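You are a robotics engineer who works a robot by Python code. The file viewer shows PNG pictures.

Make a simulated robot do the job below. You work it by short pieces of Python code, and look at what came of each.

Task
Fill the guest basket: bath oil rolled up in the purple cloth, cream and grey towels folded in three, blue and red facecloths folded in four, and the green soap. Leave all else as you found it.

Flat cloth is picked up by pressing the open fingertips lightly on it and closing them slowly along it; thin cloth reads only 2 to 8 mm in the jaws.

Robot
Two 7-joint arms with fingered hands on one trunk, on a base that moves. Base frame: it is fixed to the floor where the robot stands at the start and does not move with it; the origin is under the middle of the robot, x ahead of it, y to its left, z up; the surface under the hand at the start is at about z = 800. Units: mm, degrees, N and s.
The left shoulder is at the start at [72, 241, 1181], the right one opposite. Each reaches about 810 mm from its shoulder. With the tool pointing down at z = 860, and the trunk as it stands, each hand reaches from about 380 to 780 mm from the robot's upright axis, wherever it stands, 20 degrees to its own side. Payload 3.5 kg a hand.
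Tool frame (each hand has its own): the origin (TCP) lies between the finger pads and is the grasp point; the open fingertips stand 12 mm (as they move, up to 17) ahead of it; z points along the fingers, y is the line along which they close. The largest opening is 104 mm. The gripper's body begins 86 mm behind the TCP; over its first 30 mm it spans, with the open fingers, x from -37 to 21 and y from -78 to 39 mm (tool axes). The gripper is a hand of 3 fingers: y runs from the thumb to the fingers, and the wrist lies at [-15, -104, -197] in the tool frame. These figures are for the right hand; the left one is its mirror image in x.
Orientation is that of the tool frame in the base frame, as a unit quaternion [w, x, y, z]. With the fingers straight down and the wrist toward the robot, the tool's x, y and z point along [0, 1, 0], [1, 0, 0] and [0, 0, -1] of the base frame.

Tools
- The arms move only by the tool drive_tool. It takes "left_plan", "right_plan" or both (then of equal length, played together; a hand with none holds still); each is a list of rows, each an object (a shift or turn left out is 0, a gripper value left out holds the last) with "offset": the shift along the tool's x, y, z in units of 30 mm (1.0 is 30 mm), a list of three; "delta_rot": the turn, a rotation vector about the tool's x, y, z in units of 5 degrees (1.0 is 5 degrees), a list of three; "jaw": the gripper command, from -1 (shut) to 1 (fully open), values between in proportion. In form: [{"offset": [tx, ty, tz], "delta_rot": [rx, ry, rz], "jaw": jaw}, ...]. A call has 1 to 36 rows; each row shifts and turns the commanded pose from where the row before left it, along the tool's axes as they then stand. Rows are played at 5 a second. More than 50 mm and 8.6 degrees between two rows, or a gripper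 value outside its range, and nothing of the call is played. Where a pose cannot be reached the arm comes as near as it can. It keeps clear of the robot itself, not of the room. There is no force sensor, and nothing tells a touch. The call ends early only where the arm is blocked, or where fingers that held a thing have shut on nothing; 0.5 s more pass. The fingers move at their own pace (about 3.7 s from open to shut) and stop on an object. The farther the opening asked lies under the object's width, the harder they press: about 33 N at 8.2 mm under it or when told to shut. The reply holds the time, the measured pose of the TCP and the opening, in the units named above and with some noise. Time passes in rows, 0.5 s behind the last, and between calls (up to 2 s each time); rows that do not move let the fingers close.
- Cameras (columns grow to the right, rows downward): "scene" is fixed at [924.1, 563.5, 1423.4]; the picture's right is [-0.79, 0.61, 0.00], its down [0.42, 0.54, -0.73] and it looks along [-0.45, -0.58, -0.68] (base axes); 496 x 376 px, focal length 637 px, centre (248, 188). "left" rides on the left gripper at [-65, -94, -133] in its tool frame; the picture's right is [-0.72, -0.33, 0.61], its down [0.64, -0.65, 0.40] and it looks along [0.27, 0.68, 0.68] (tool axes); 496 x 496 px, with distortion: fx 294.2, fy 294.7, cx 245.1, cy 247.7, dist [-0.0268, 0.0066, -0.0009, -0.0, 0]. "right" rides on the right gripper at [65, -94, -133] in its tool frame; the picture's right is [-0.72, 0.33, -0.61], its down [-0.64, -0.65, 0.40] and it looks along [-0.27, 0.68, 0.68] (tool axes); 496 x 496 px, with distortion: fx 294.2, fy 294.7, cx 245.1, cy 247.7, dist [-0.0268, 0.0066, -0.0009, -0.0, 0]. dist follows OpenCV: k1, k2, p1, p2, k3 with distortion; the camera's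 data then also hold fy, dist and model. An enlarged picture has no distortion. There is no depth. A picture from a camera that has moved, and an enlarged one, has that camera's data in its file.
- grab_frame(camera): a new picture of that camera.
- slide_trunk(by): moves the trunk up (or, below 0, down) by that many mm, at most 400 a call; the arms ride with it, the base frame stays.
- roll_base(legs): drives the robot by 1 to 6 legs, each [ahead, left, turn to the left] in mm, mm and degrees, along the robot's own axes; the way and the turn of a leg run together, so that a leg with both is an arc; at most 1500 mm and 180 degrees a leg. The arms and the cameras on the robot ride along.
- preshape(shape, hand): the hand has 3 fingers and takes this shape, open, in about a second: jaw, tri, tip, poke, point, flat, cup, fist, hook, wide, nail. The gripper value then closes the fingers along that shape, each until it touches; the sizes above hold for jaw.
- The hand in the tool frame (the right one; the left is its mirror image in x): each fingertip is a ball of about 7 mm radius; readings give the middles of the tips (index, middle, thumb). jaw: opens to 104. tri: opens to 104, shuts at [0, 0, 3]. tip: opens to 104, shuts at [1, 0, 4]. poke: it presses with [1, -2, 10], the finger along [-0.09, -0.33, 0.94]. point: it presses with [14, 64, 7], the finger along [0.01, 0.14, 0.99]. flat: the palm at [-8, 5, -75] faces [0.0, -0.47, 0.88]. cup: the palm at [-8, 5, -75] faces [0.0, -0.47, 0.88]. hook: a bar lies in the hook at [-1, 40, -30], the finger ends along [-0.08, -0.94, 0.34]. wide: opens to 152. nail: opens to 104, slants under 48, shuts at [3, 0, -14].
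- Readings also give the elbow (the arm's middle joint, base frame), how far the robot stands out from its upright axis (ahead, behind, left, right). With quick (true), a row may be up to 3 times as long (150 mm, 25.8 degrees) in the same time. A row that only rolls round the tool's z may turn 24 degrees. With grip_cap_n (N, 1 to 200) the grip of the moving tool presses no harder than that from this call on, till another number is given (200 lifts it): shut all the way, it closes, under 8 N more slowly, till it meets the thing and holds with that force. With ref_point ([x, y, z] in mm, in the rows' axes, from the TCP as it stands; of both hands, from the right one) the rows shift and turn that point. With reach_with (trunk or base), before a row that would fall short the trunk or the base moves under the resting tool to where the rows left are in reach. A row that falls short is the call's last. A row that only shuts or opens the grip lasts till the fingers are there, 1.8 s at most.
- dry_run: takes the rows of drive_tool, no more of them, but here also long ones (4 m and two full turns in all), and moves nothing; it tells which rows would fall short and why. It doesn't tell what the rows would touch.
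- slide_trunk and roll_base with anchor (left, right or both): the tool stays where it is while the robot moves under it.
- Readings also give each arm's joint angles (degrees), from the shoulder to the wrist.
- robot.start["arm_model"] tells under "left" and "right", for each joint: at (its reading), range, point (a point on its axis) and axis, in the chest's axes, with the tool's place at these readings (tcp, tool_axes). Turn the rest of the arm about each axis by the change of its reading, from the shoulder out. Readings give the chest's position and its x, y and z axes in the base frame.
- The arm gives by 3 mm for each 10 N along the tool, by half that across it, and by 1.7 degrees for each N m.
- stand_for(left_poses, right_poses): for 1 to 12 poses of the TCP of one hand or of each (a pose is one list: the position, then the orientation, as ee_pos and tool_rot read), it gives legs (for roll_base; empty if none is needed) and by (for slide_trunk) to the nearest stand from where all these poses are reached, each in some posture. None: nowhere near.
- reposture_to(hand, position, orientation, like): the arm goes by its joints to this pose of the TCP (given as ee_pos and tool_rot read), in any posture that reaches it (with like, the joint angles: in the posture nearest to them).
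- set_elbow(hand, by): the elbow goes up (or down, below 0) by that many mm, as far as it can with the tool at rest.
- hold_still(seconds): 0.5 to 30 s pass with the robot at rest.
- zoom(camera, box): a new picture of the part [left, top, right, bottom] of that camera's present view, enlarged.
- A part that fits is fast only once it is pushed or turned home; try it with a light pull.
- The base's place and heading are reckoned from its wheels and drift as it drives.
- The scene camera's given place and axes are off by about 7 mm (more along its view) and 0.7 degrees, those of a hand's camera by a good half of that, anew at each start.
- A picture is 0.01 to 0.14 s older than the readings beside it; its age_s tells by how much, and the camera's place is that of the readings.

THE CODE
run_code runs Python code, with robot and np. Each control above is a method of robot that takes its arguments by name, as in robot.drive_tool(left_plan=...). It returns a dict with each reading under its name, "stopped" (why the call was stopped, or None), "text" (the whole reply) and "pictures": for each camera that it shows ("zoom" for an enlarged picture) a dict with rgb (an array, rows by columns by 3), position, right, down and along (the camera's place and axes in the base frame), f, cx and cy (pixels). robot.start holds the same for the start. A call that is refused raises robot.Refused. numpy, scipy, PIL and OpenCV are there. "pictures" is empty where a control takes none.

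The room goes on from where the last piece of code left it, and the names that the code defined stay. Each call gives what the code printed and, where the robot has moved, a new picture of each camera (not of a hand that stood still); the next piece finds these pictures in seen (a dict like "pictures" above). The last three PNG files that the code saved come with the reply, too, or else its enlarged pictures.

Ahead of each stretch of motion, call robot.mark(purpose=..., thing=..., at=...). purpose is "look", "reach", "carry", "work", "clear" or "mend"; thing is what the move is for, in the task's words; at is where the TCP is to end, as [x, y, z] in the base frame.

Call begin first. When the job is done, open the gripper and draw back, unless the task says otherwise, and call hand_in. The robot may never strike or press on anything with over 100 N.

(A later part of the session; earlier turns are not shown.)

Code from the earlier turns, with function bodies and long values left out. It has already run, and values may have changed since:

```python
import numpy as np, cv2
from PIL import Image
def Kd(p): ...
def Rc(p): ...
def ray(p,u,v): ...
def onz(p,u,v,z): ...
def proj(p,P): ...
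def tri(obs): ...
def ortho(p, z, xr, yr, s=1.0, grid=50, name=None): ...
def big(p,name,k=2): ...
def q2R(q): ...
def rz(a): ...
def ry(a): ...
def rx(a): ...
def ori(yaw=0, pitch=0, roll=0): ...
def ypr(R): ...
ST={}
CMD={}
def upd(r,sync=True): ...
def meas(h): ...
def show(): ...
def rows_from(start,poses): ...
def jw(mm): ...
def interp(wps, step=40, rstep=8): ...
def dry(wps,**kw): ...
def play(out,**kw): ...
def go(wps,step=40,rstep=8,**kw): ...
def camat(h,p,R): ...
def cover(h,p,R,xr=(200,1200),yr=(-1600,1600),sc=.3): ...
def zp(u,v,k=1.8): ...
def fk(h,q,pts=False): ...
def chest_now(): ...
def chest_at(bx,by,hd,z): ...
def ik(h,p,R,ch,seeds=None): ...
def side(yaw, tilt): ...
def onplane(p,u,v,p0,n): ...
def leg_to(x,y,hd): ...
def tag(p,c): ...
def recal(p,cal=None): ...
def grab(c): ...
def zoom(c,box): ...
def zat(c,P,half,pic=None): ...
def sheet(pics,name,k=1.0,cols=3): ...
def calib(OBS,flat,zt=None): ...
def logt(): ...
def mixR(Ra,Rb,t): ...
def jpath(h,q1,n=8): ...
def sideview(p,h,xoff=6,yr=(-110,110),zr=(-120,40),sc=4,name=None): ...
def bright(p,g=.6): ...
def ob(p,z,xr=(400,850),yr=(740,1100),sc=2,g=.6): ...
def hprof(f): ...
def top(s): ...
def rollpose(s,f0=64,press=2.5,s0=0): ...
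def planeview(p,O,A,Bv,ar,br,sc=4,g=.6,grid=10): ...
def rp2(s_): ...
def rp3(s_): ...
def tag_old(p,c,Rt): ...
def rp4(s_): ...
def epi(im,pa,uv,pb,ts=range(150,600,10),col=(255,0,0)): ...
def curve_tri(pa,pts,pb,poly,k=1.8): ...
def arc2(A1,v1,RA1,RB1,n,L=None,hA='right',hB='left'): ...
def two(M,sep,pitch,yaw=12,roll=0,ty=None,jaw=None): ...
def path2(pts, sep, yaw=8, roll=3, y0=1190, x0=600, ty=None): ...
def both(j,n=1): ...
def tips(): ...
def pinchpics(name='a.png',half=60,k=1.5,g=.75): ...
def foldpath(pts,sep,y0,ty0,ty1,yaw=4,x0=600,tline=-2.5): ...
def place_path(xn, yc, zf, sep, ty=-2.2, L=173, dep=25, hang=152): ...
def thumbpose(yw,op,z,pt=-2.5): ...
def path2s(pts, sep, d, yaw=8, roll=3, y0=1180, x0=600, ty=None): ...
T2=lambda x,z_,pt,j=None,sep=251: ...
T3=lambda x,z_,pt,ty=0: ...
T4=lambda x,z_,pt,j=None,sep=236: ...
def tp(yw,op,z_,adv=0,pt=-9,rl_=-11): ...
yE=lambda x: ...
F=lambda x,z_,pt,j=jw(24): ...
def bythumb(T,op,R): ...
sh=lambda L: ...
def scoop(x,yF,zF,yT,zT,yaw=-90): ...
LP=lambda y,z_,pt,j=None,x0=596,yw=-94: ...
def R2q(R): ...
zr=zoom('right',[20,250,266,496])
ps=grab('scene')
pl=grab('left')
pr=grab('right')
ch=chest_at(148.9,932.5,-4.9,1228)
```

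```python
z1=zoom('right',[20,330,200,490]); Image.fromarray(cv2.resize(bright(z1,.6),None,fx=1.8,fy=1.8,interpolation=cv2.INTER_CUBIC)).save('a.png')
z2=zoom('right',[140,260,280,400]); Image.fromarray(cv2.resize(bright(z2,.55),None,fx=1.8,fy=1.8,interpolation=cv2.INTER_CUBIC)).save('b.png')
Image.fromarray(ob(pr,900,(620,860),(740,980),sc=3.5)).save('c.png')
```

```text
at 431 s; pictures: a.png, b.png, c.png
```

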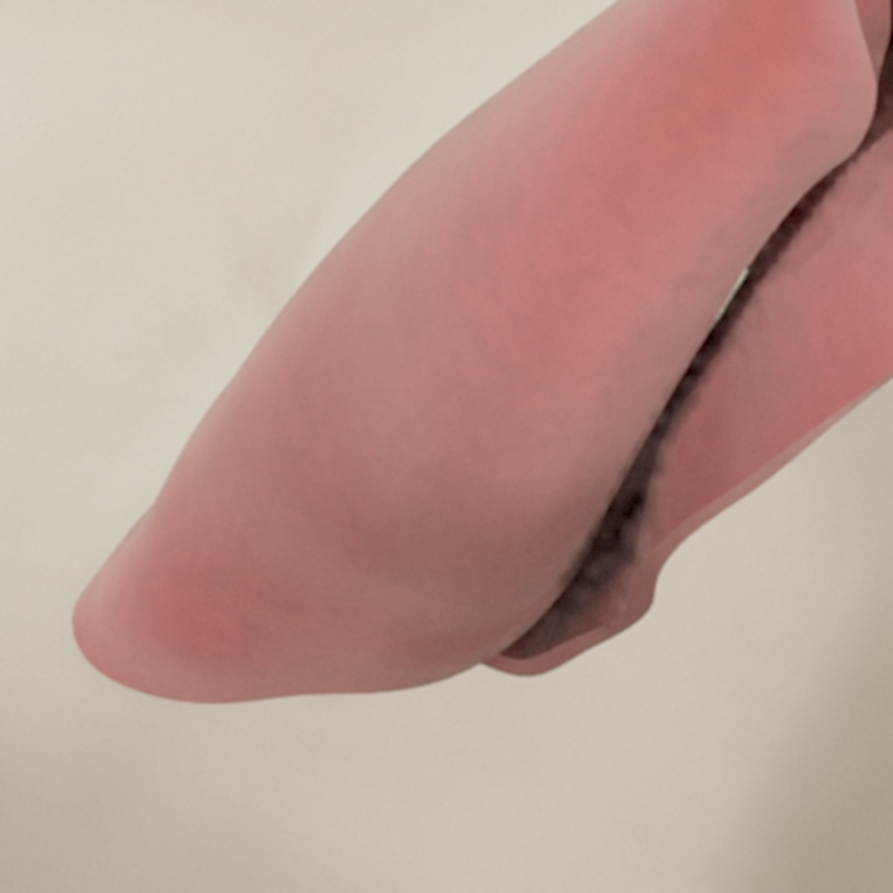

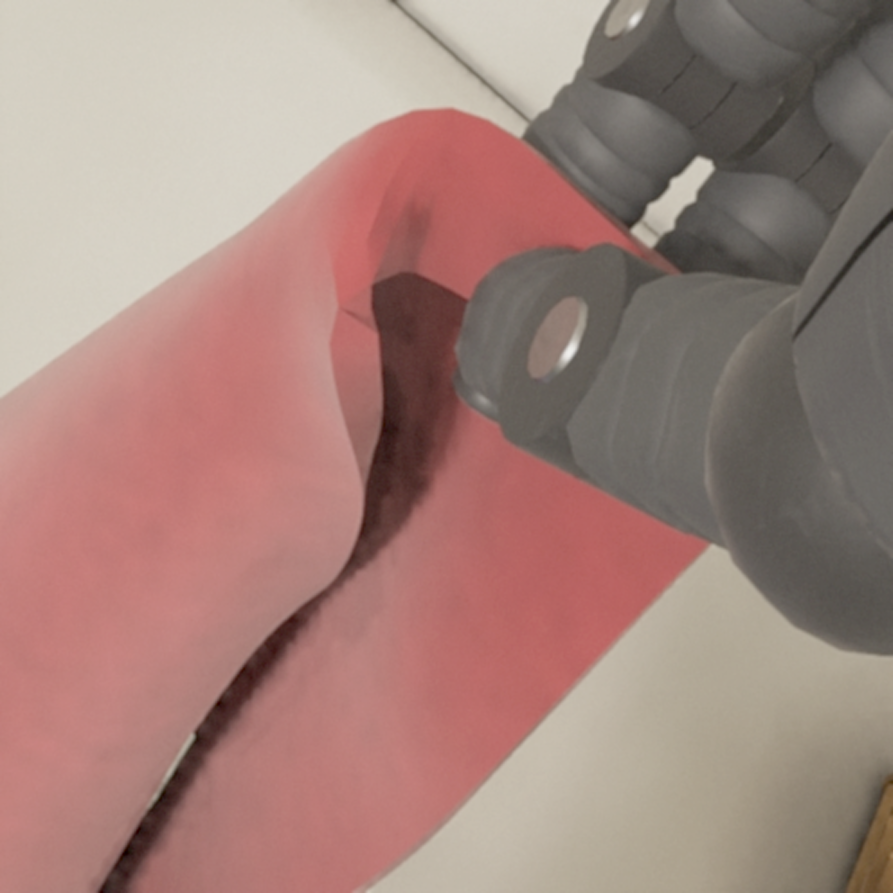

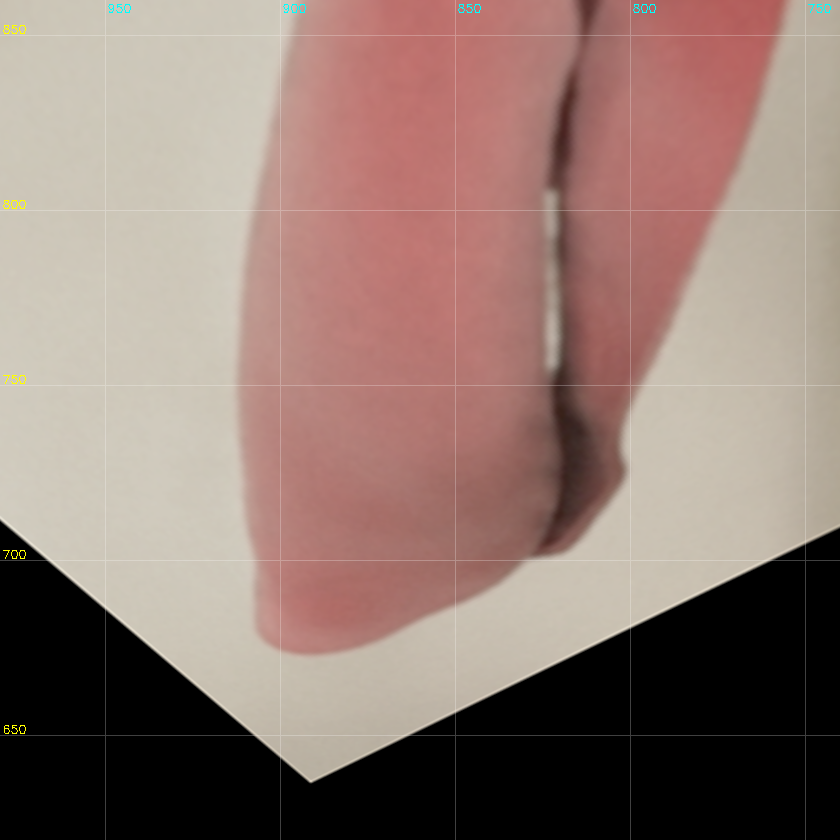

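```python
for o in [(-90,-45,0),(-60,-30,20),(-90,-30,20),(-45,-20,20),(0,30,20)]:
    print(o,'x',ori(*o)[:,0].round(2),'y',ori(*o)[:,1].round(2),'z',ori(*o)[:,2].round(2))
ch2=chest_at(120,1603,-5,1228)
for o in [(-95,-45,0),(-95,-45,20),(-80,-45,0),(-80,-30,20),(-65,-45,20),(-95,-60,0),(-95,-30,0),(-110,-45,20)]:
    s=''
    for p in [(780,1420,1090),(760,1425,1000),(660,1435,900),(560,1445,840)]:
        e,q,el=ik('right',np.array(p,float),ori(*o),ch2); s+=f' | {e} {q.astype(int)}'
    print(o,s)
```

```text
(-90, -45, 0) x [1. 0. 0.] y [ 0.   -0.71 -0.71] z [-0.    0.71 -0.71]
(-60, -30, 20) x [0.9  0.32 0.3 ] y [ 0.43 -0.75 -0.5 ] z [ 0.06  0.58 -0.81]
(-90, -30, 20) x [ 0.94 -0.17  0.3 ] y [ 0.   -0.87 -0.5 ] z [ 0.34  0.47 -0.81]
(-45, -20, 20) x [0.75 0.58 0.32] y [ 0.66 -0.66 -0.34] z [ 0.01  0.47 -0.88]
(0, 30, 20) x [-0.17  0.94  0.3 ] y [0.87 0.   0.5 ] z [ 0.47  0.34 -0.81]
(-95, -45, 0)  | 17.8 [ 99  -3 -20  11  29 -98  99] | 1.3 [ 92  -1 -54  12  62 -91 100] | 0.0 [  55   15  -35   74   45 -104  121] | 0.0 [  36   23  -37   99   43 -103  131]
(-95, -45, 20)  | 0.0 [  79    3  -22   54   27 -105  122] | 0.0 [  65    6  -25   65   27 -101  125] | 0.0 [  40   13  -27   94   26 -101  134] | 0.0 [ 21  20 -31 112  22 -97 140]
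(-80, -45, 0)  | 29.3 [100  -1 -43  11  52 -96  86] | 12.8 [ 92   0 -60  11  67 -90  86] | 0.0 [  60   17  -43   67   52 -101  107] | 0.0 [ 47  30 -53  94  56 -94 122]
(-80, -30, 20)  | 0.0 [  84    2  -31   49   24 -104  106] | 0.0 [  70    6  -34   62   24 -101  112] | 0.0 [  44   12  -33   92   18 -105  118] | 0.0 [  28   20  -40  111   15 -103  129]
(-65, -45, 20)  | 0.0 [ 94   6 -45  26  58 -92  88] | 0.0 [ 80  14 -50  47  61 -88  97] | 0.0 [ 53  25 -43  84  52 -88 110] | 0.0 [ 31  30 -38 105  42 -88 115]
(-95, -60, 0)  | 14.7 [ 96   2 -21  11  44 -96  96] | 0.3 [ 89   4 -51  12  74 -88  95] | 0.0 [ 52  21 -33  73  59 -95 117] | 0.0 [ 32  29 -33  97  57 -89 125]
(-95, -30, 0)  | 23.6 [101  -6 -54  11  49 -98 104] | 6.5 [ 91  -8 -29  11  21 -95 103] | 0.0 [  63   14  -51   71   44 -108  129] | 0.0 [  43   19  -47   96   35 -112  137]
(-110, -45, 20)  | 0.0 [  76   -4  -12   58    9 -110  132] | 0.0 [  63    1  -20   68   15 -105  138] | 0.0 [  36    4  -22   96   11 -106  142] | 0.0 [  17   11  -27  113    9 -102  149]
at 431 s; pictures: none, as the robot has not moved
```

```python
robot.mark(purpose='reach',thing='red facecloth',at=[628,945,1005])
r=robot.slide_trunk(by=70,anchor='left');upd(r);show()
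pR=meas('right')[0]
W=[{'right':([738,862,pR[2]],ori(-20,6,12),None),'left':([660,1030,1012],ori(25,6,-68),jw(34))},
   {'right':([732,880,pR[2]],ori(-44,6,12),None),'left':([622,940,1005],ori(45,0,-80),jw(32))}]
dry(W)
```

```text
left [ 712.7 1093.7 1019.2] ypr [  5.8  12.1 -55. ] open 40.3 jaw q [51.3, 67.6, -60.5, 110.7, 42.7, -14.0, 87.0] elb [358.0, 1425.0, 1136.0]
right [ 745.6  839.4 1235.6] ypr [ 5.9  6.2 12.1] open 7.6 jaw q [92.1, 11.0, -41.9, 78.6, 49.0, -94.9, 40.6] elb [484.0, 623.0, 1223.0]
base [149.0, 932.4, -4.9] trunk [-322.0, 432.0] chest [188.3, 927.7, 1226.6] t 433.3 stopped None
at 434 s; pictures: scene, right
```

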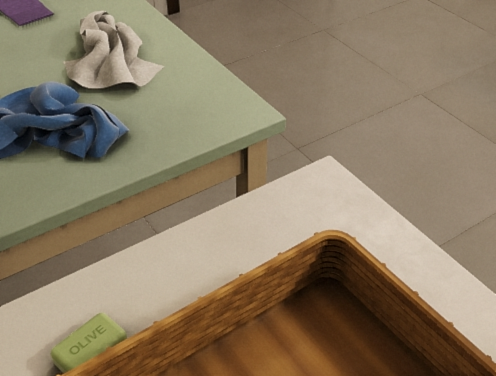

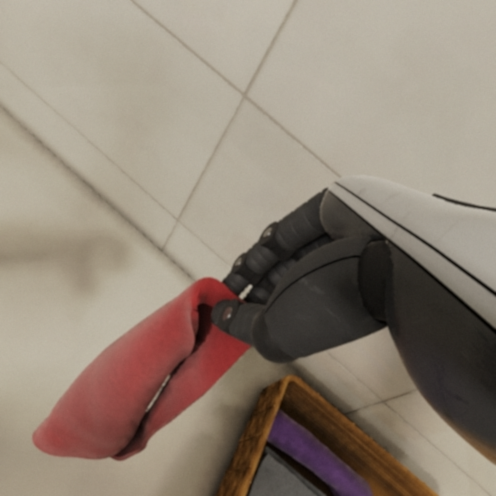

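```python
d=dry(W); print(d if isinstance(d,str) else (d.get('text') if isinstance(d,dict) else d))
```

```text
every row is in reach
left fingertips at the last pose, as now bent (base frame): [[645.0, 957.0, 1011.0], [643.0, 959.0, 994.0], [603.0, 918.0, 1005.0]]
right fingertips at the last pose, as now bent (base frame): [[744.0, 877.0, 1234.0], [731.0, 866.0, 1232.0], [729.0, 887.0, 1235.0]]
at 434 s; pictures: scene
```

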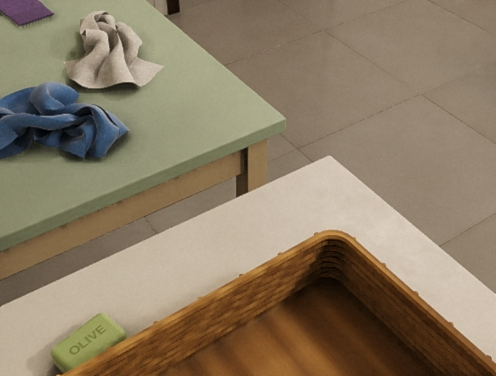

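```python
robot.mark(purpose='reach',thing='red facecloth',at=[622,940,1005])
r=go(W,step=30,rstep=6); show()
pl=grab('left');pr=grab('right')
for n,p in(('l',pl),('r',pr)):
    Image.fromarray(cv2.resize(bright(p,.7),None,fx=1.8,fy=1.8,interpolation=cv2.INTER_CUBIC)).save(n+'.png')
    print(n,np.round(p['position']),np.round(p['along'],2))
```

```text
left [ 621.3  939.9 1006. ] ypr [ 45.4  -0.  -79.9] open 33.8 jaw q [1.2, 7.8, -38.8, 126.2, -48.8, -51.2, 129.0] elb [225.0, 1189.0, 924.0]
right [ 731.3  879.9 1235.5] ypr [-44.   6.  12.] open 7.6 jaw q [117.0, -0.2, -82.4, 67.0, 60.7, -104.7, 101.3] elb [470.0, 693.0, 1336.0]
base [148.9, 932.5, -4.9] trunk [-322.0, 432.0] chest [187.7, 927.8, 1227.8] t 436.0 stopped None
l [ 467.  957. 1093.] [ 0.92  0.05 -0.38]
r [ 680.  979. 1368.] [ 0.46 -0.62 -0.64]
at 436 s; pictures: scene, right, left, l.png, r.png
```

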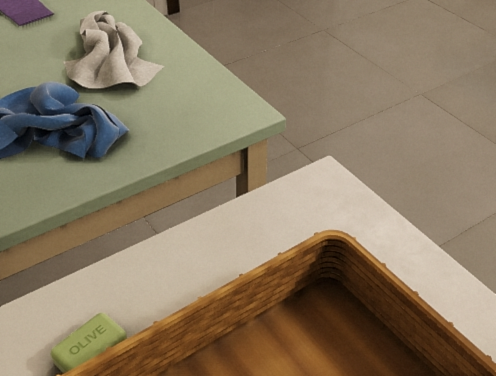

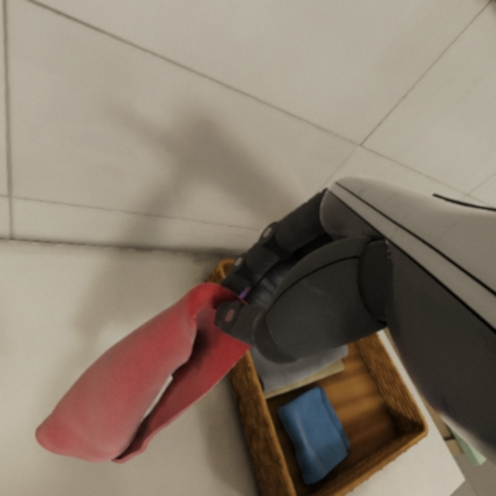

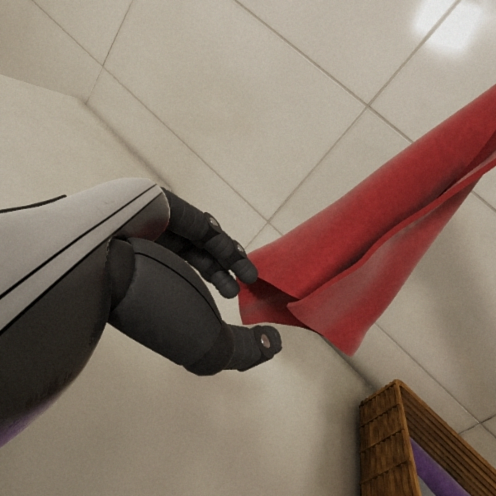

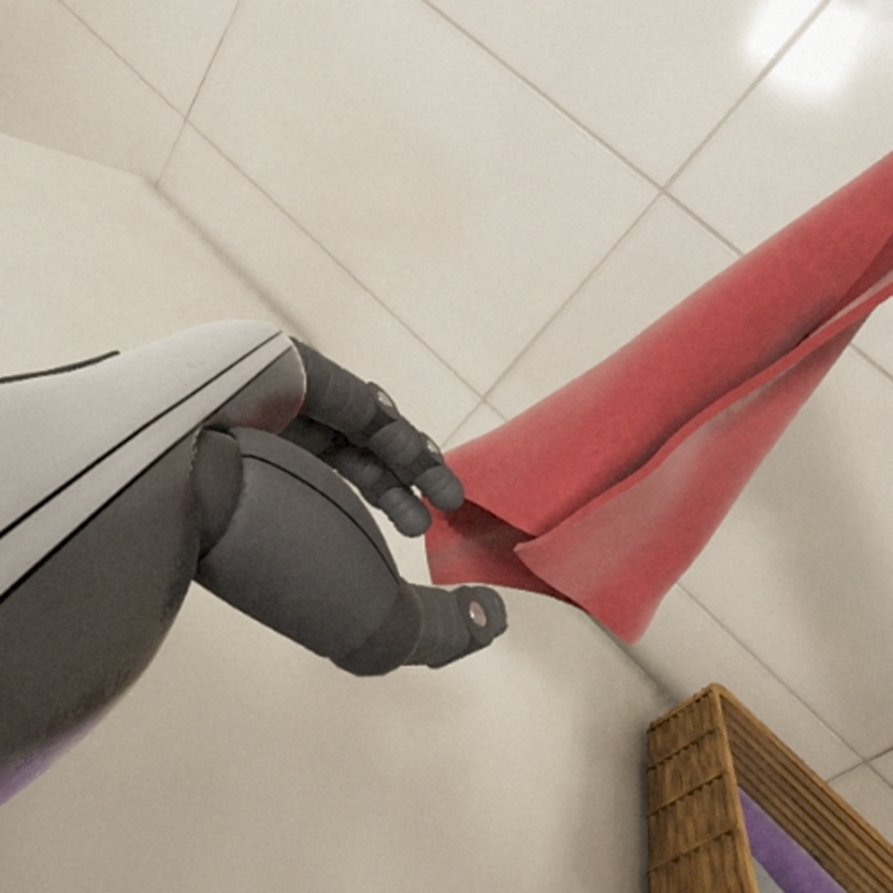

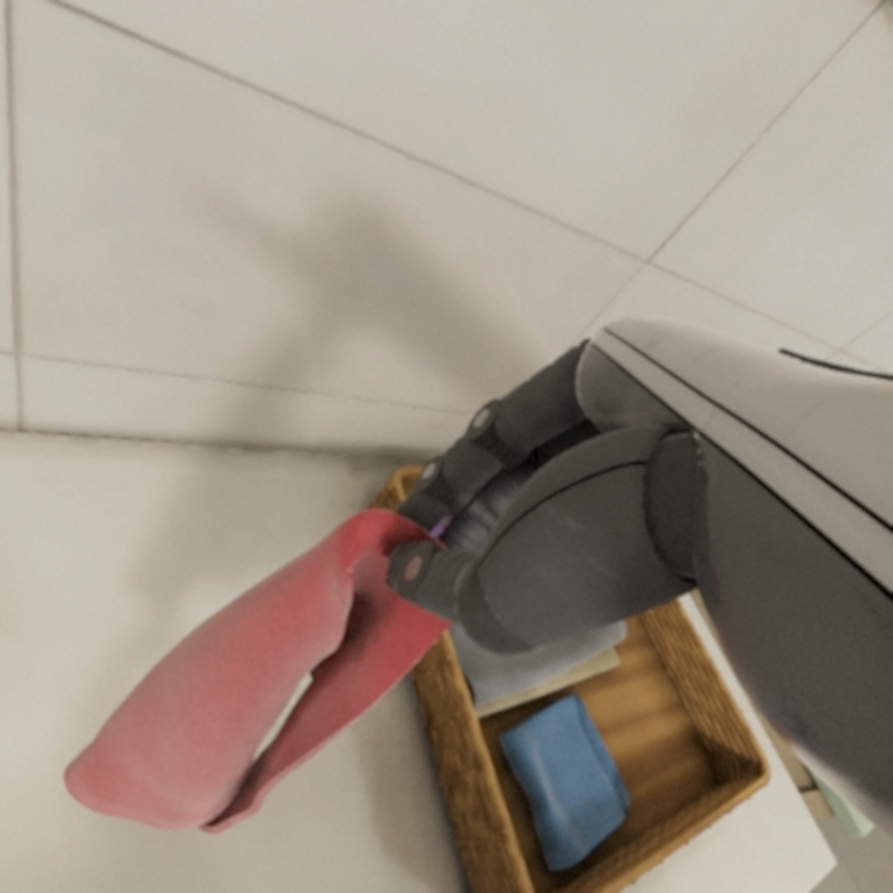

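```python
zl=zoom('left',[260,200,420,360]); zr=zoom('right',[70,350,210,490])
Image.fromarray(cv2.resize(bright(zl,.65),None,fx=1.8,fy=1.8,interpolation=cv2.INTER_CUBIC)).save('a.png')
Image.fromarray(cv2.resize(bright(zr,.6),None,fx=1.8,fy=1.8,interpolation=cv2.INTER_CUBIC)).save('b.png')
print(tri([(pl,*zp(515,547)),(pr,*zp(203,829))]))
H=curve_tri(pl,[(515,547),(545,533),(580,513),(620,488),(660,455),(700,420),(760,380)],pr,[(203,829),(215,824),(232,815),(245,800),(262,785),(285,768),(320,740),(360,710),(400,678),(450,625)])
```

```text
(array([690.23187002, 909.81002038, 987.61532881]), [1.8, 1.8])
(515, 547) [691.2 911.4 987. ] 3.8
(545, 533) [ 689.4  907.  1002.9] 0.2
(580, 513) [ 689.6  902.8 1020.8] 0.1
(620, 488) [ 692.7  898.2 1040.1] 0.2
(660, 455) [ 694.7  896.6 1061.2] 0.1
(700, 420) [ 695.4  895.8 1081.9] 0.3
(760, 380) [ 697.5  890.9 1107.5] 0.3
at 439 s; pictures: a.png, b.png
```

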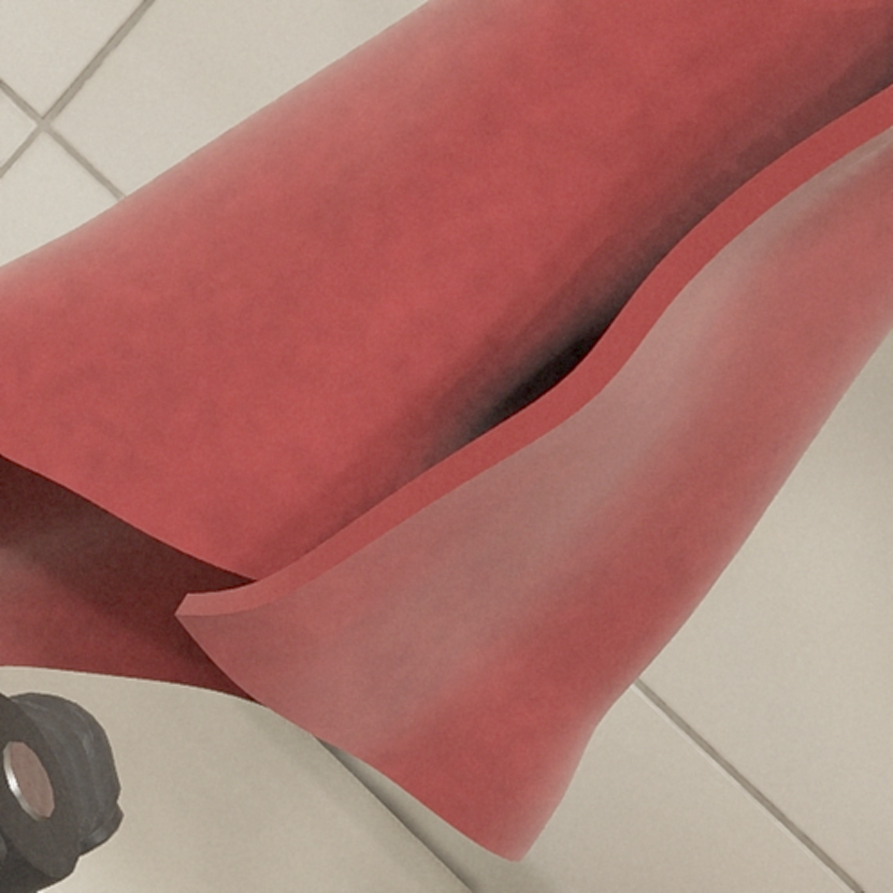

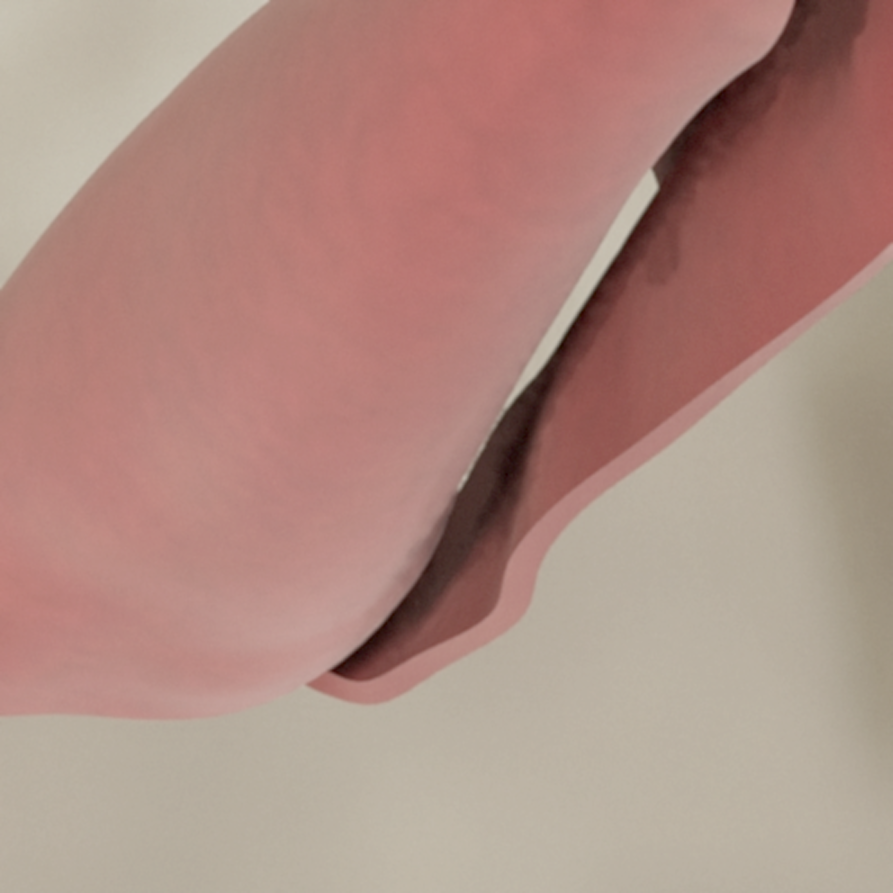

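```python
print('R2 lower edge')
E=curve_tri(zl,[(178,612),(215,660),(260,703),(330,750),(400,790),(470,838),(518,860)],zr,[(305,682),(400,580),(458,490),(505,412),(550,360),(600,280),(660,190)])
print('left flap lower edge')
F=curve_tri(pl,[(465,499),(485,509),(505,520),(530,535)],pr,[(66,780),(72,797),(90,812),(120,822),(160,826),(190,828),(203,824),(225,805),(245,775),(258,750)])
Image.fromarray(ob(pr,1005,(640,840),(820,1020),sc=4.4)).save('c.png')
```

```text
R2 lower edge
(178, 612) [690.8 903.9 986.7] 2.3
(215, 660) [695.3 893.5 982.7] 0.1
(260, 703) [701.7 882.  979.2] 0.2
(330, 750) [716.7 863.6 974.1] 0.3
(400, 790) [728.6 846.  971.8] 0.2
(470, 838) [746.  823.6 965.9] 0.4
(518, 860) [749.1 813.5 967.7] 11.6
left flap lower edge
(465, 499) [707.7 942.5 980.4] 0.2
(485, 509) [701.8 932.5 986.3] 0.1
(505, 520) [696.3 922.7 991.5] 0.2
(530, 535) [692.3 910.4 996. ] 0.2
at 439 s; pictures: c.png
```

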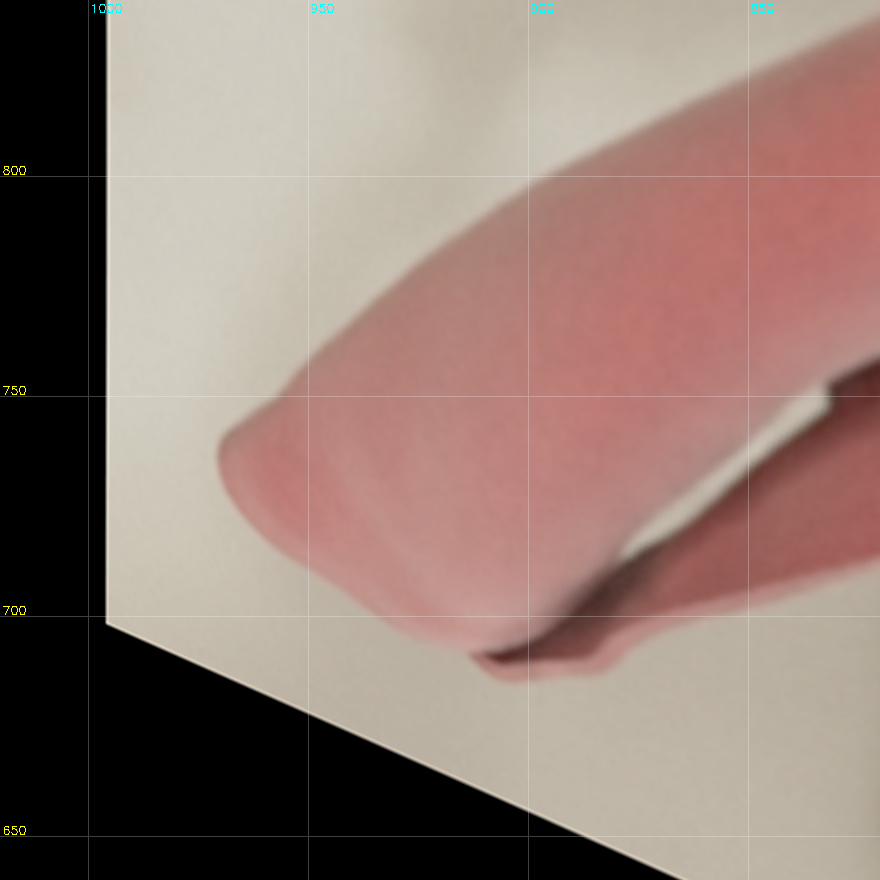

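```python
def byfing(F,op,R): return (np.array(F,float)-R@np.array([2.6,op/2+8.3,4.]),R,jw(op))
Rl=ori(40,0,-80)
W=[{'left':byfing([688,937,1002],44,Rl)},{'left':byfing([717,929,1002],44,Rl)}]
robot.mark(purpose='reach',thing='red facecloth',at=[float(v) for v in W[-1]['left'][0]])
r=go(W,step=14,rstep=4); show()
pl=grab('left');pr=grab('right')
zl=zat('left',[705,905,1003],80); zr=zat('right',[705,905,1003],60)
Image.fromarray(cv2.resize(bright(zl,.65),None,fx=1.8,fy=1.8,interpolation=cv2.INTER_CUBIC)).save('a.png')
Image.fromarray(cv2.resize(bright(zr,.6),None,fx=1.8,fy=1.8,interpolation=cv2.INTER_CUBIC)).save('b.png')
```

```text
left [ 691.   913.  1006.8] ypr [ 40.2  -0.  -80.2] open 44.1 jaw q [18.5, 11.5, -41.3, 113.5, -37.3, -50.4, 133.4] elb [315.0, 1200.0, 937.0]
right [ 731.3  880.4 1235.6] ypr [-43.7   6.   12. ] open 7.6 jaw q [117.0, -0.2, -82.3, 67.1, 60.6, -104.6, 101.1] elb [470.0, 692.0, 1335.0]
base [148.9, 932.5, -4.9] trunk [-322.0, 432.0] chest [187.8, 927.9, 1227.3] t 440.7 stopped None
at 442 s; pictures: scene, left, a.png, b.png
```

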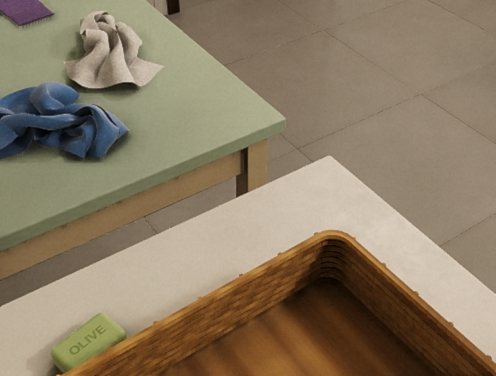

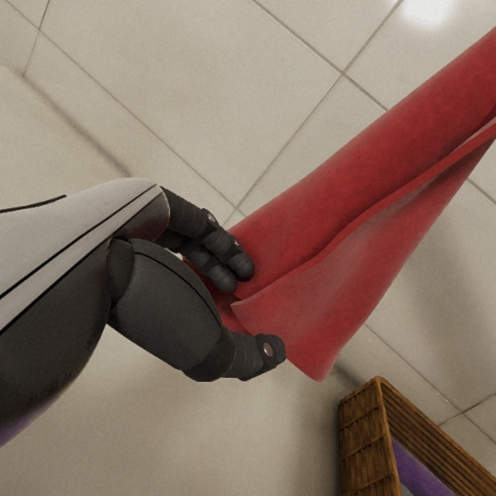

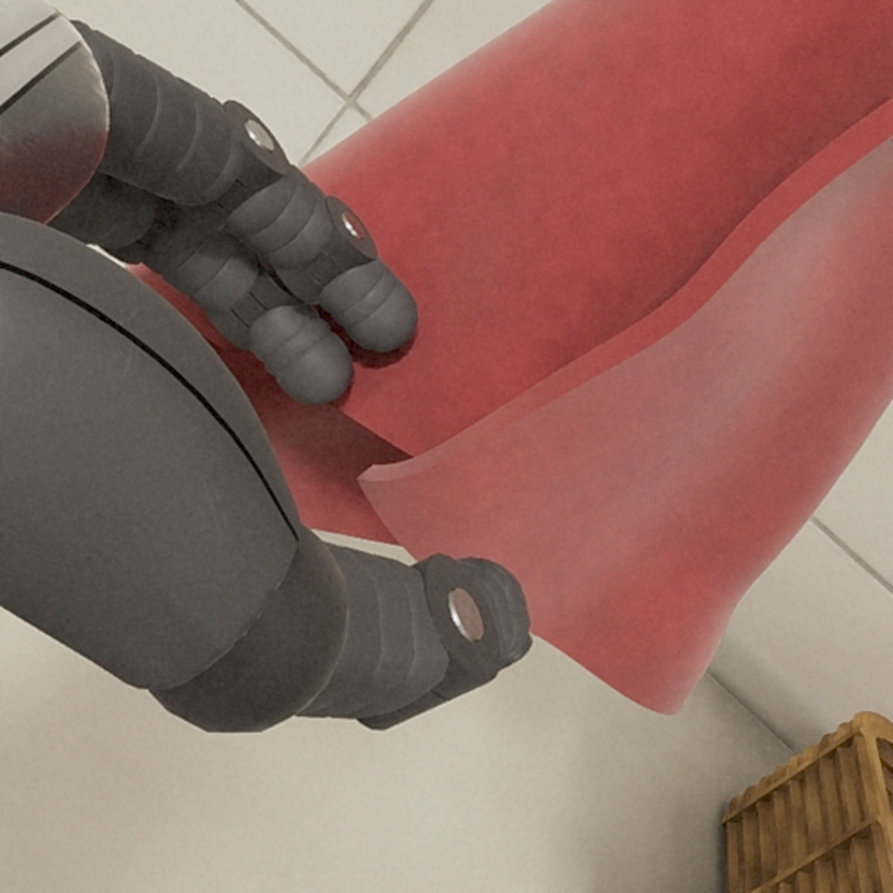

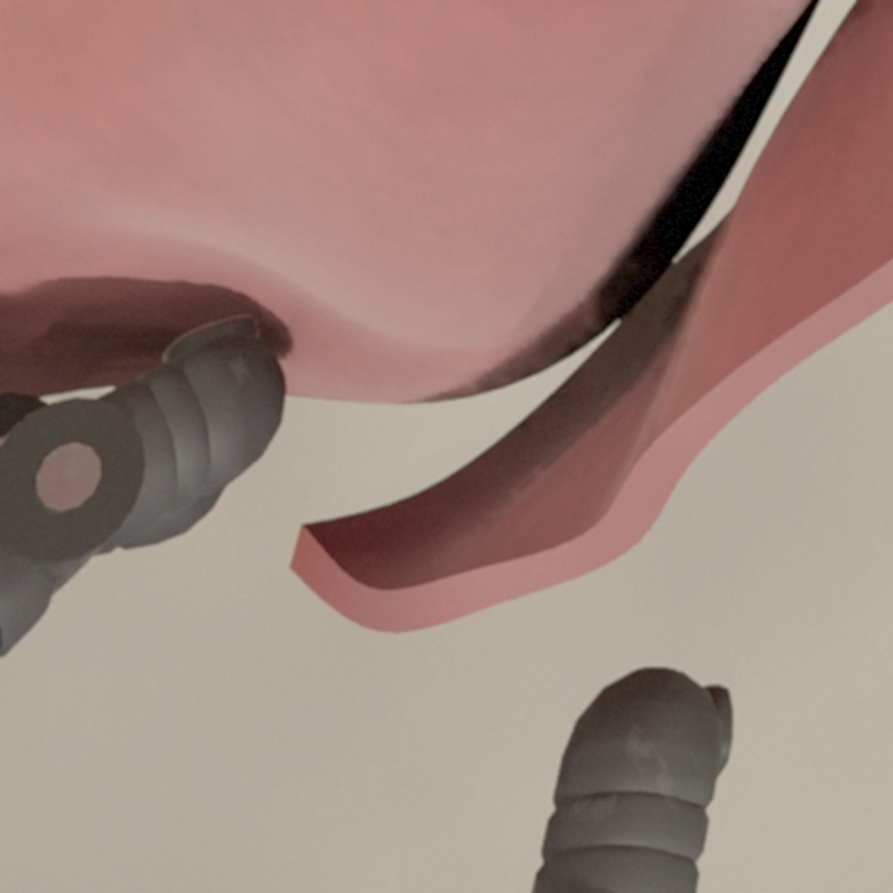

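```python
print(tri([(zl,*zp(358,479)),(zr,*zp(291,567))]))
H=curve_tri(zl,[(365,473),(400,468),(450,448),(520,410),(600,362),(690,305)],zr,[(297,545),(335,585),(385,611),(450,597),(540,568),(610,535),(670,450),(760,375),(880,285)])
E=curve_tri(zl,[(375,510),(400,545),(535,635),(600,675),(660,708)],zr,[(303,526),(400,500),(480,455),(560,388),(620,322),(675,263),(735,205),(770,130),(850,10)])
L,Rm=meas('left')
print([ (L+Rm@np.array(t)).round(1) for t in ST['left_fingertips']])
print('thumb tri',tri([(zl,*zp(490,610)),(zr,*zp(648,735))]),'index',tri([(zl,*zp(375,308)),(zr,*zp(225,400))]))
```

```text
(array([700.12615945, 915.734767  , 988.53576709]), [3.1, 3.1])
(365, 473) [694.5 913.5 994.3] 0.5
(400, 468) [ 691.6  910.4 1001.2] 1.2
(450, 448) [ 690.4  907.1 1010.8] 0.8
(520, 410) [ 689.5  903.8 1024.5] 0.3
(600, 362) [ 689.1  900.5 1039.3] 0.5
(690, 305) [ 693.4  896.  1054. ] 0.6
(375, 510) [702.8 905.9 984.3] 0.2
(400, 545) [704.  897.6 981.1] 0.6
(535, 635) [722.2 859.6 972.8] 0.4
(600, 675) [739.  835.2 964.5] 12.3
(660, 708) [732.  824.8 972.2] 68.2
[array([ 715.7,  927.5, 1011.6]), array([713.8, 930.3, 996. ]), array([ 669.5,  890.9, 1006.6])]
thumb tri (array([ 671.0513401 ,  890.27921729, 1004.66424808]), [0.1, 0.1]) index (array([ 716.46445788,  927.88088838, 1009.43156803]), [1.6, 1.6])
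at 442 s; pictures: none, as the robot has not moved
```

```python
Rl=ori(35,0,-80)
W=[{'left':byfing([721,914,1001],40,ori(37,0,-80))},{'left':byfing([717,895,1000],36,Rl)}]
robot.mark(purpose='reach',thing='red facecloth',at=[float(v) for v in W[-1]['left'][0]])
r=go(W,step=10,rstep=4); show()
zl=zat('left',[705,895,1003],80); zr=zat('right',[705,895,1003],60)
Image.fromarray(cv2.resize(bright(zl,.65),None,fx=1.8,fy=1.8,interpolation=cv2.INTER_CUBIC)).save('a.png')
Image.fromarray(cv2.resize(bright(zr,.6),None,fx=1.8,fy=1.8,interpolation=cv2.INTER_CUBIC)).save('b.png')
```

```text
left [ 693.1  883.8 1004.3] ypr [ 35.2   0.1 -80.2] open 33.1 jaw q [21.8, 11.2, -43.8, 109.9, -34.1, -47.2, 133.2] elb [330.0, 1196.0, 942.0]
right [ 731.4  880.4 1235.4] ypr [-43.7   6.   12. ] open 7.6 jaw q [117.0, -0.2, -82.3, 67.1, 60.6, -104.6, 101.1] elb [470.0, 692.0, 1335.0]
base [148.9, 932.5, -4.9] trunk [-322.0, 432.0] chest [187.8, 927.8, 1227.6] t 443.5 stopped None
at 444 s; pictures: scene, left, a.png, b.png
```

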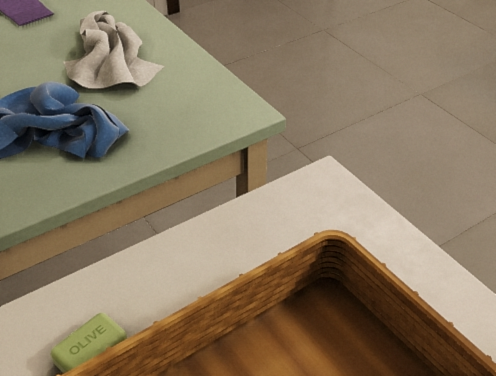

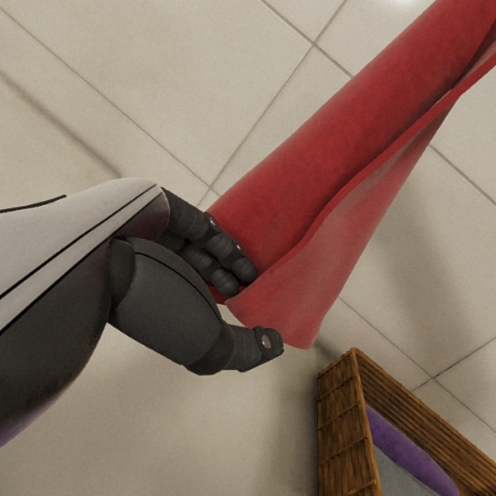

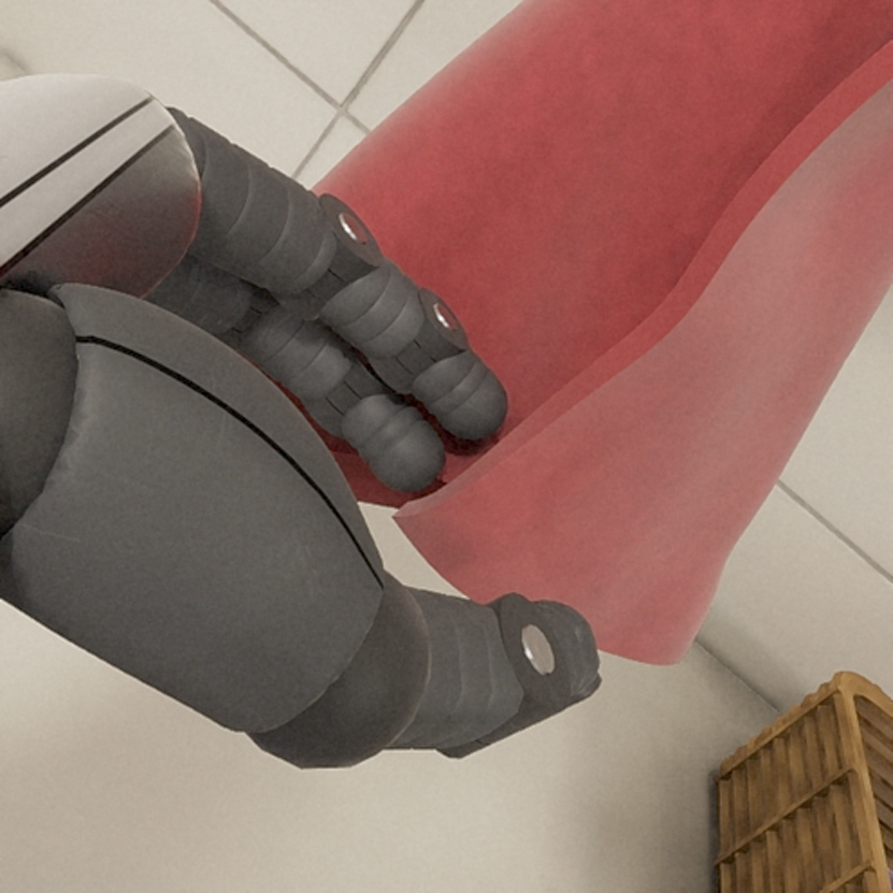

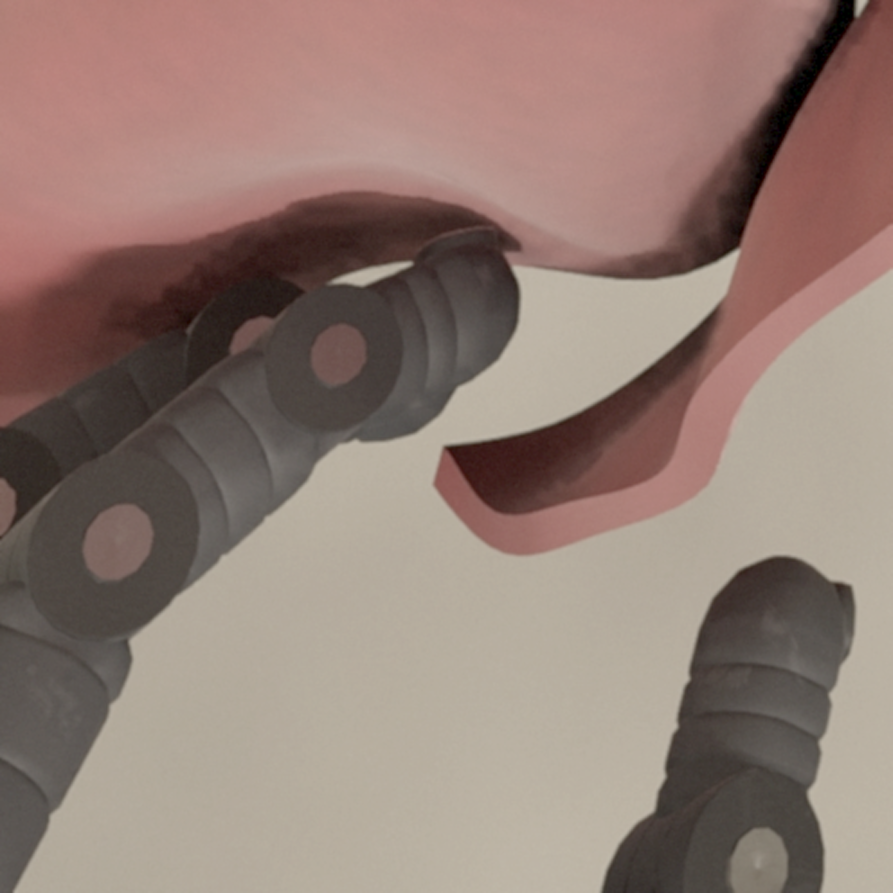

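```python
L,Rm=meas('left')
H=curve_tri(zl,[(398,511),(425,502),(460,483),(520,435),(600,372),(670,310)],zr,[(440,465),(478,510),(520,534),(580,518),(660,492),(695,465),(715,400),(780,320),(880,250)])
print(((H-L)@Rm).round(1))
E=curve_tri(zl,[(412,545),(440,575),(480,598),(610,655)],zr,[(445,447),(520,438),(600,405),(660,360),(722,298),(745,235),(775,140),(860,10)])
print(((E-L)@Rm).round(1))
```

```text
(398, 511) [704.2 893.2 986. ] 2.7
(425, 502) [698.6 891.9 994.6] 0.3
(460, 483) [ 694.1  890.7 1004.5] 0.3
(520, 435) [ 692.4  889.3 1019.4] 0.4
(600, 372) [ 691.   887.3 1037.2] 0.5
(670, 310) [ 691.   886.2 1051.9] 0.2
[[ 18.3  14.5   1.9]
 [ 10.2   9.1  -1.8]
 [  0.7   4.8  -5. ]
 [-14.1   2.6  -7.4]
 [-31.7   0.4  -9.7]
 [-46.4  -0.3 -11.3]]
(412, 545) [705.  886.6 981.3] 0.8
(440, 575) [704.1 878.9 980.3] 0.9
(480, 598) [704.8 869.9 981. ] 0.0
(610, 655) [738.5 826.1 966.7] 0.4
[[21.9 11.3  8.5]
 [21.9  6.1 14.3]
 [19.9  1.5 21.8]
 [24.6  3.8 78.7]]
at 444 s; pictures: none, as the robot has not moved
```

```python
p0=CMD['left'][0]; R0_=CMD['left'][1]
tgt=p0+R0_@np.array([0,-3,16.])
robot.mark(purpose='reach',thing='red facecloth',at=[float(v) for v in tgt])
r=go([{'left':(tgt,R0_,jw(24))}],step=8,rstep=4); show()
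zl=zat('left',tgt,80); zr=zat('right',tgt,60)
Image.fromarray(cv2.resize(bright(zl,.65),None,fx=1.8,fy=1.8,interpolation=cv2.INTER_CUBIC)).save('a.png')
Image.fromarray(cv2.resize(bright(zr,.6),None,fx=1.8,fy=1.8,interpolation=cv2.INTER_CUBIC)).save('b.png')
```

```text
left [ 699.7  868.1 1002. ] ypr [ 35.1   0.1 -80.1] open 23.2 jaw q [22.9, 8.2, -44.1, 106.4, -35.5, -46.4, 133.4] elb [335.0, 1180.0, 942.0]
right [ 731.4  880.2 1235.4] ypr [-43.7   6.   12. ] open 7.6 jaw q [117.0, -0.2, -82.3, 67.1, 60.6, -104.6, 101.1] elb [470.0, 692.0, 1335.0]
base [148.9, 932.4, -4.9] trunk [-322.0, 432.0] chest [187.9, 927.7, 1227.6] t 445.6 stopped None
at 446 s; pictures: scene, left, a.png, b.png
```

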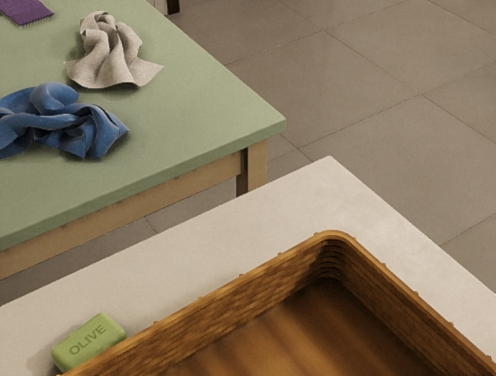

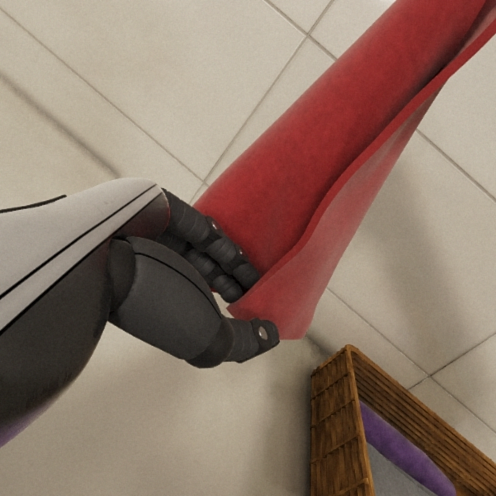

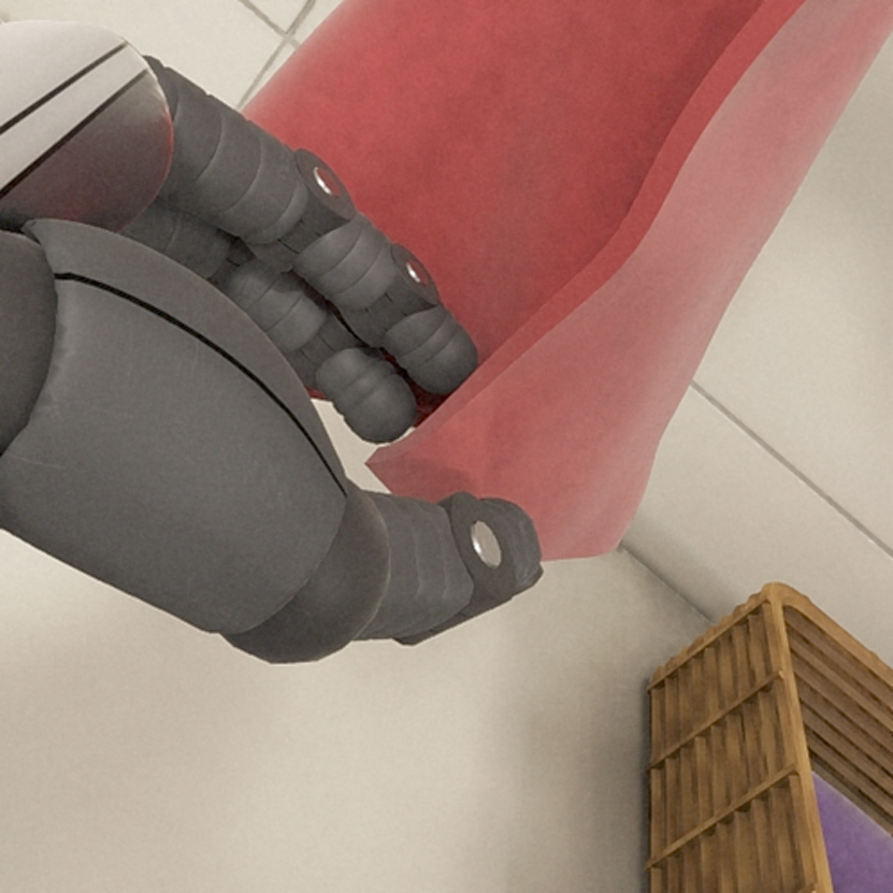

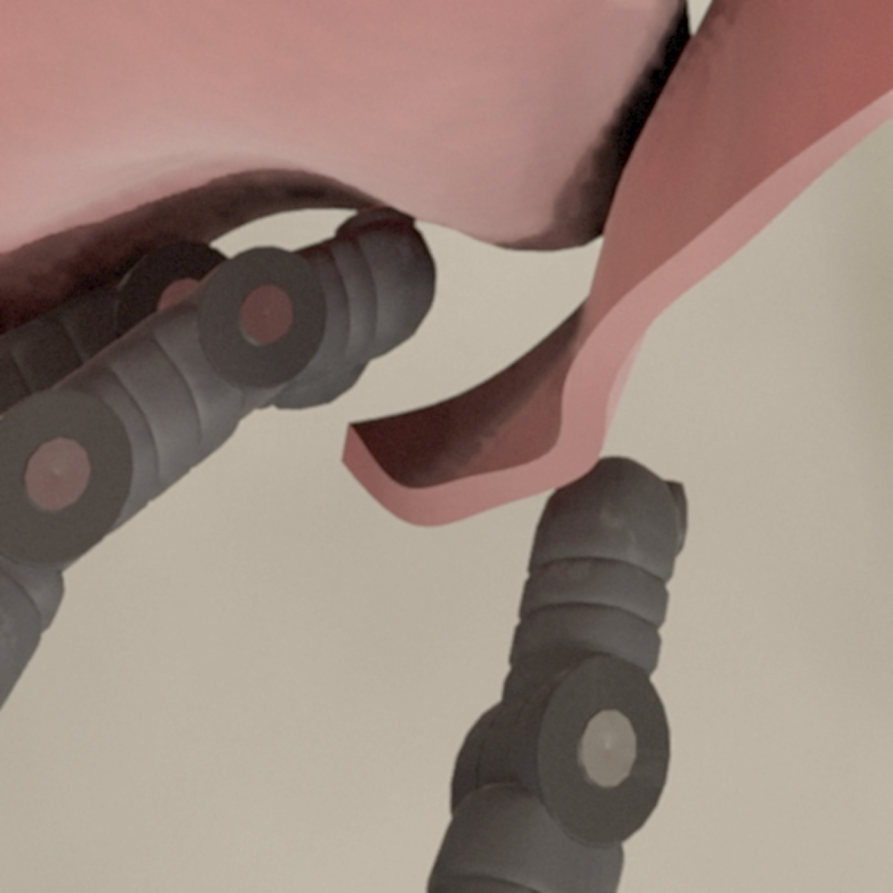

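```python
L,Rm=meas('left')
H=curve_tri(zl,[(370,460),(400,445),(440,415),(490,370),(560,308),(620,255)],zr,[(347,442),(385,487),(425,507),(490,495),(555,472),(580,440),(588,370),(640,300),(880,110)])
print(((H-L)@Rm).round(1))
E=curve_tri(zl,[(385,485),(410,500),(560,558),(610,552)],zr,[(352,424),(420,412),(500,375),(560,330),(588,298),(605,230),(640,130),(715,5)])
print(((E-L)@Rm).round(1))
```

```text
(370, 460) [705.3 875.1 984.7] 1.3
(400, 445) [698.8 874.5 995.4] 0.6
(440, 415) [ 695.   874.  1007.3] 1.2
(490, 370) [ 693.1  873.6 1020.7] 1.3
(560, 308) [ 692.   872.7 1037.1] 0.8
(620, 255) [ 692.9  871.4 1049.6] 0.3
[[ 17.5   8.6   0.6]
 [  7.5   2.9  -4.5]
 [ -3.9  -0.5  -8.3]
 [-17.   -2.2 -11.4]
 [-33.2  -3.7 -14.1]
 [-45.7  -3.6 -14.7]]
(385, 485) [706.5 869.3 981.4] 0.5
(410, 500) [705.8 863.9 982.5] 0.8
(560, 558) [734.5 820.5 974.4] 0.4
(610, 552) [737.3 812.2 981.9] 20.6
[[19.8  6.2  6.5]
 [18.   2.5 10.2]
 [17.   1.1 62.8]
 [ 8.2 -1.4 69.8]]
at 446 s; pictures: none, as the robot has not moved
```

```python
p0=CMD['left'][0]; R0_=CMD['left'][1]
tgt=p0+R0_@np.array([-1,-13,3.])
robot.mark(purpose='reach',thing='red facecloth',at=[float(v) for v in tgt])
r=go([{'left':(tgt,R0_,None)}],step=7,rstep=4); show()
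zl=zat('left',tgt,80); zr=zat('right',tgt,60)
Image.fromarray(cv2.resize(bright(zl,.65),None,fx=1.8,fy=1.8,interpolation=cv2.INTER_CUBIC)).save('a.png')
Image.fromarray(cv2.resize(bright(zr,.6),None,fx=1.8,fy=1.8,interpolation=cv2.INTER_CUBIC)).save('b.png')
```

```text
left [ 691.4  859.  1002.2] ypr [ 35.2   0.1 -80.2] open 22.8 jaw q [22.0, 6.7, -44.8, 106.7, -37.3, -47.2, 133.2] elb [330.0, 1172.0, 940.0]
right [ 731.4  880.3 1235.4] ypr [-43.7   6.   12. ] open 7.6 jaw q [117.0, -0.2, -82.3, 67.1, 60.6, -104.6, 101.1] elb [470.0, 692.0, 1335.0]
base [148.9, 932.5, -4.9] trunk [-322.0, 432.0] chest [187.9, 927.9, 1227.6] t 447.6 stopped None
at 448 s; pictures: scene, left, a.png, b.png
```

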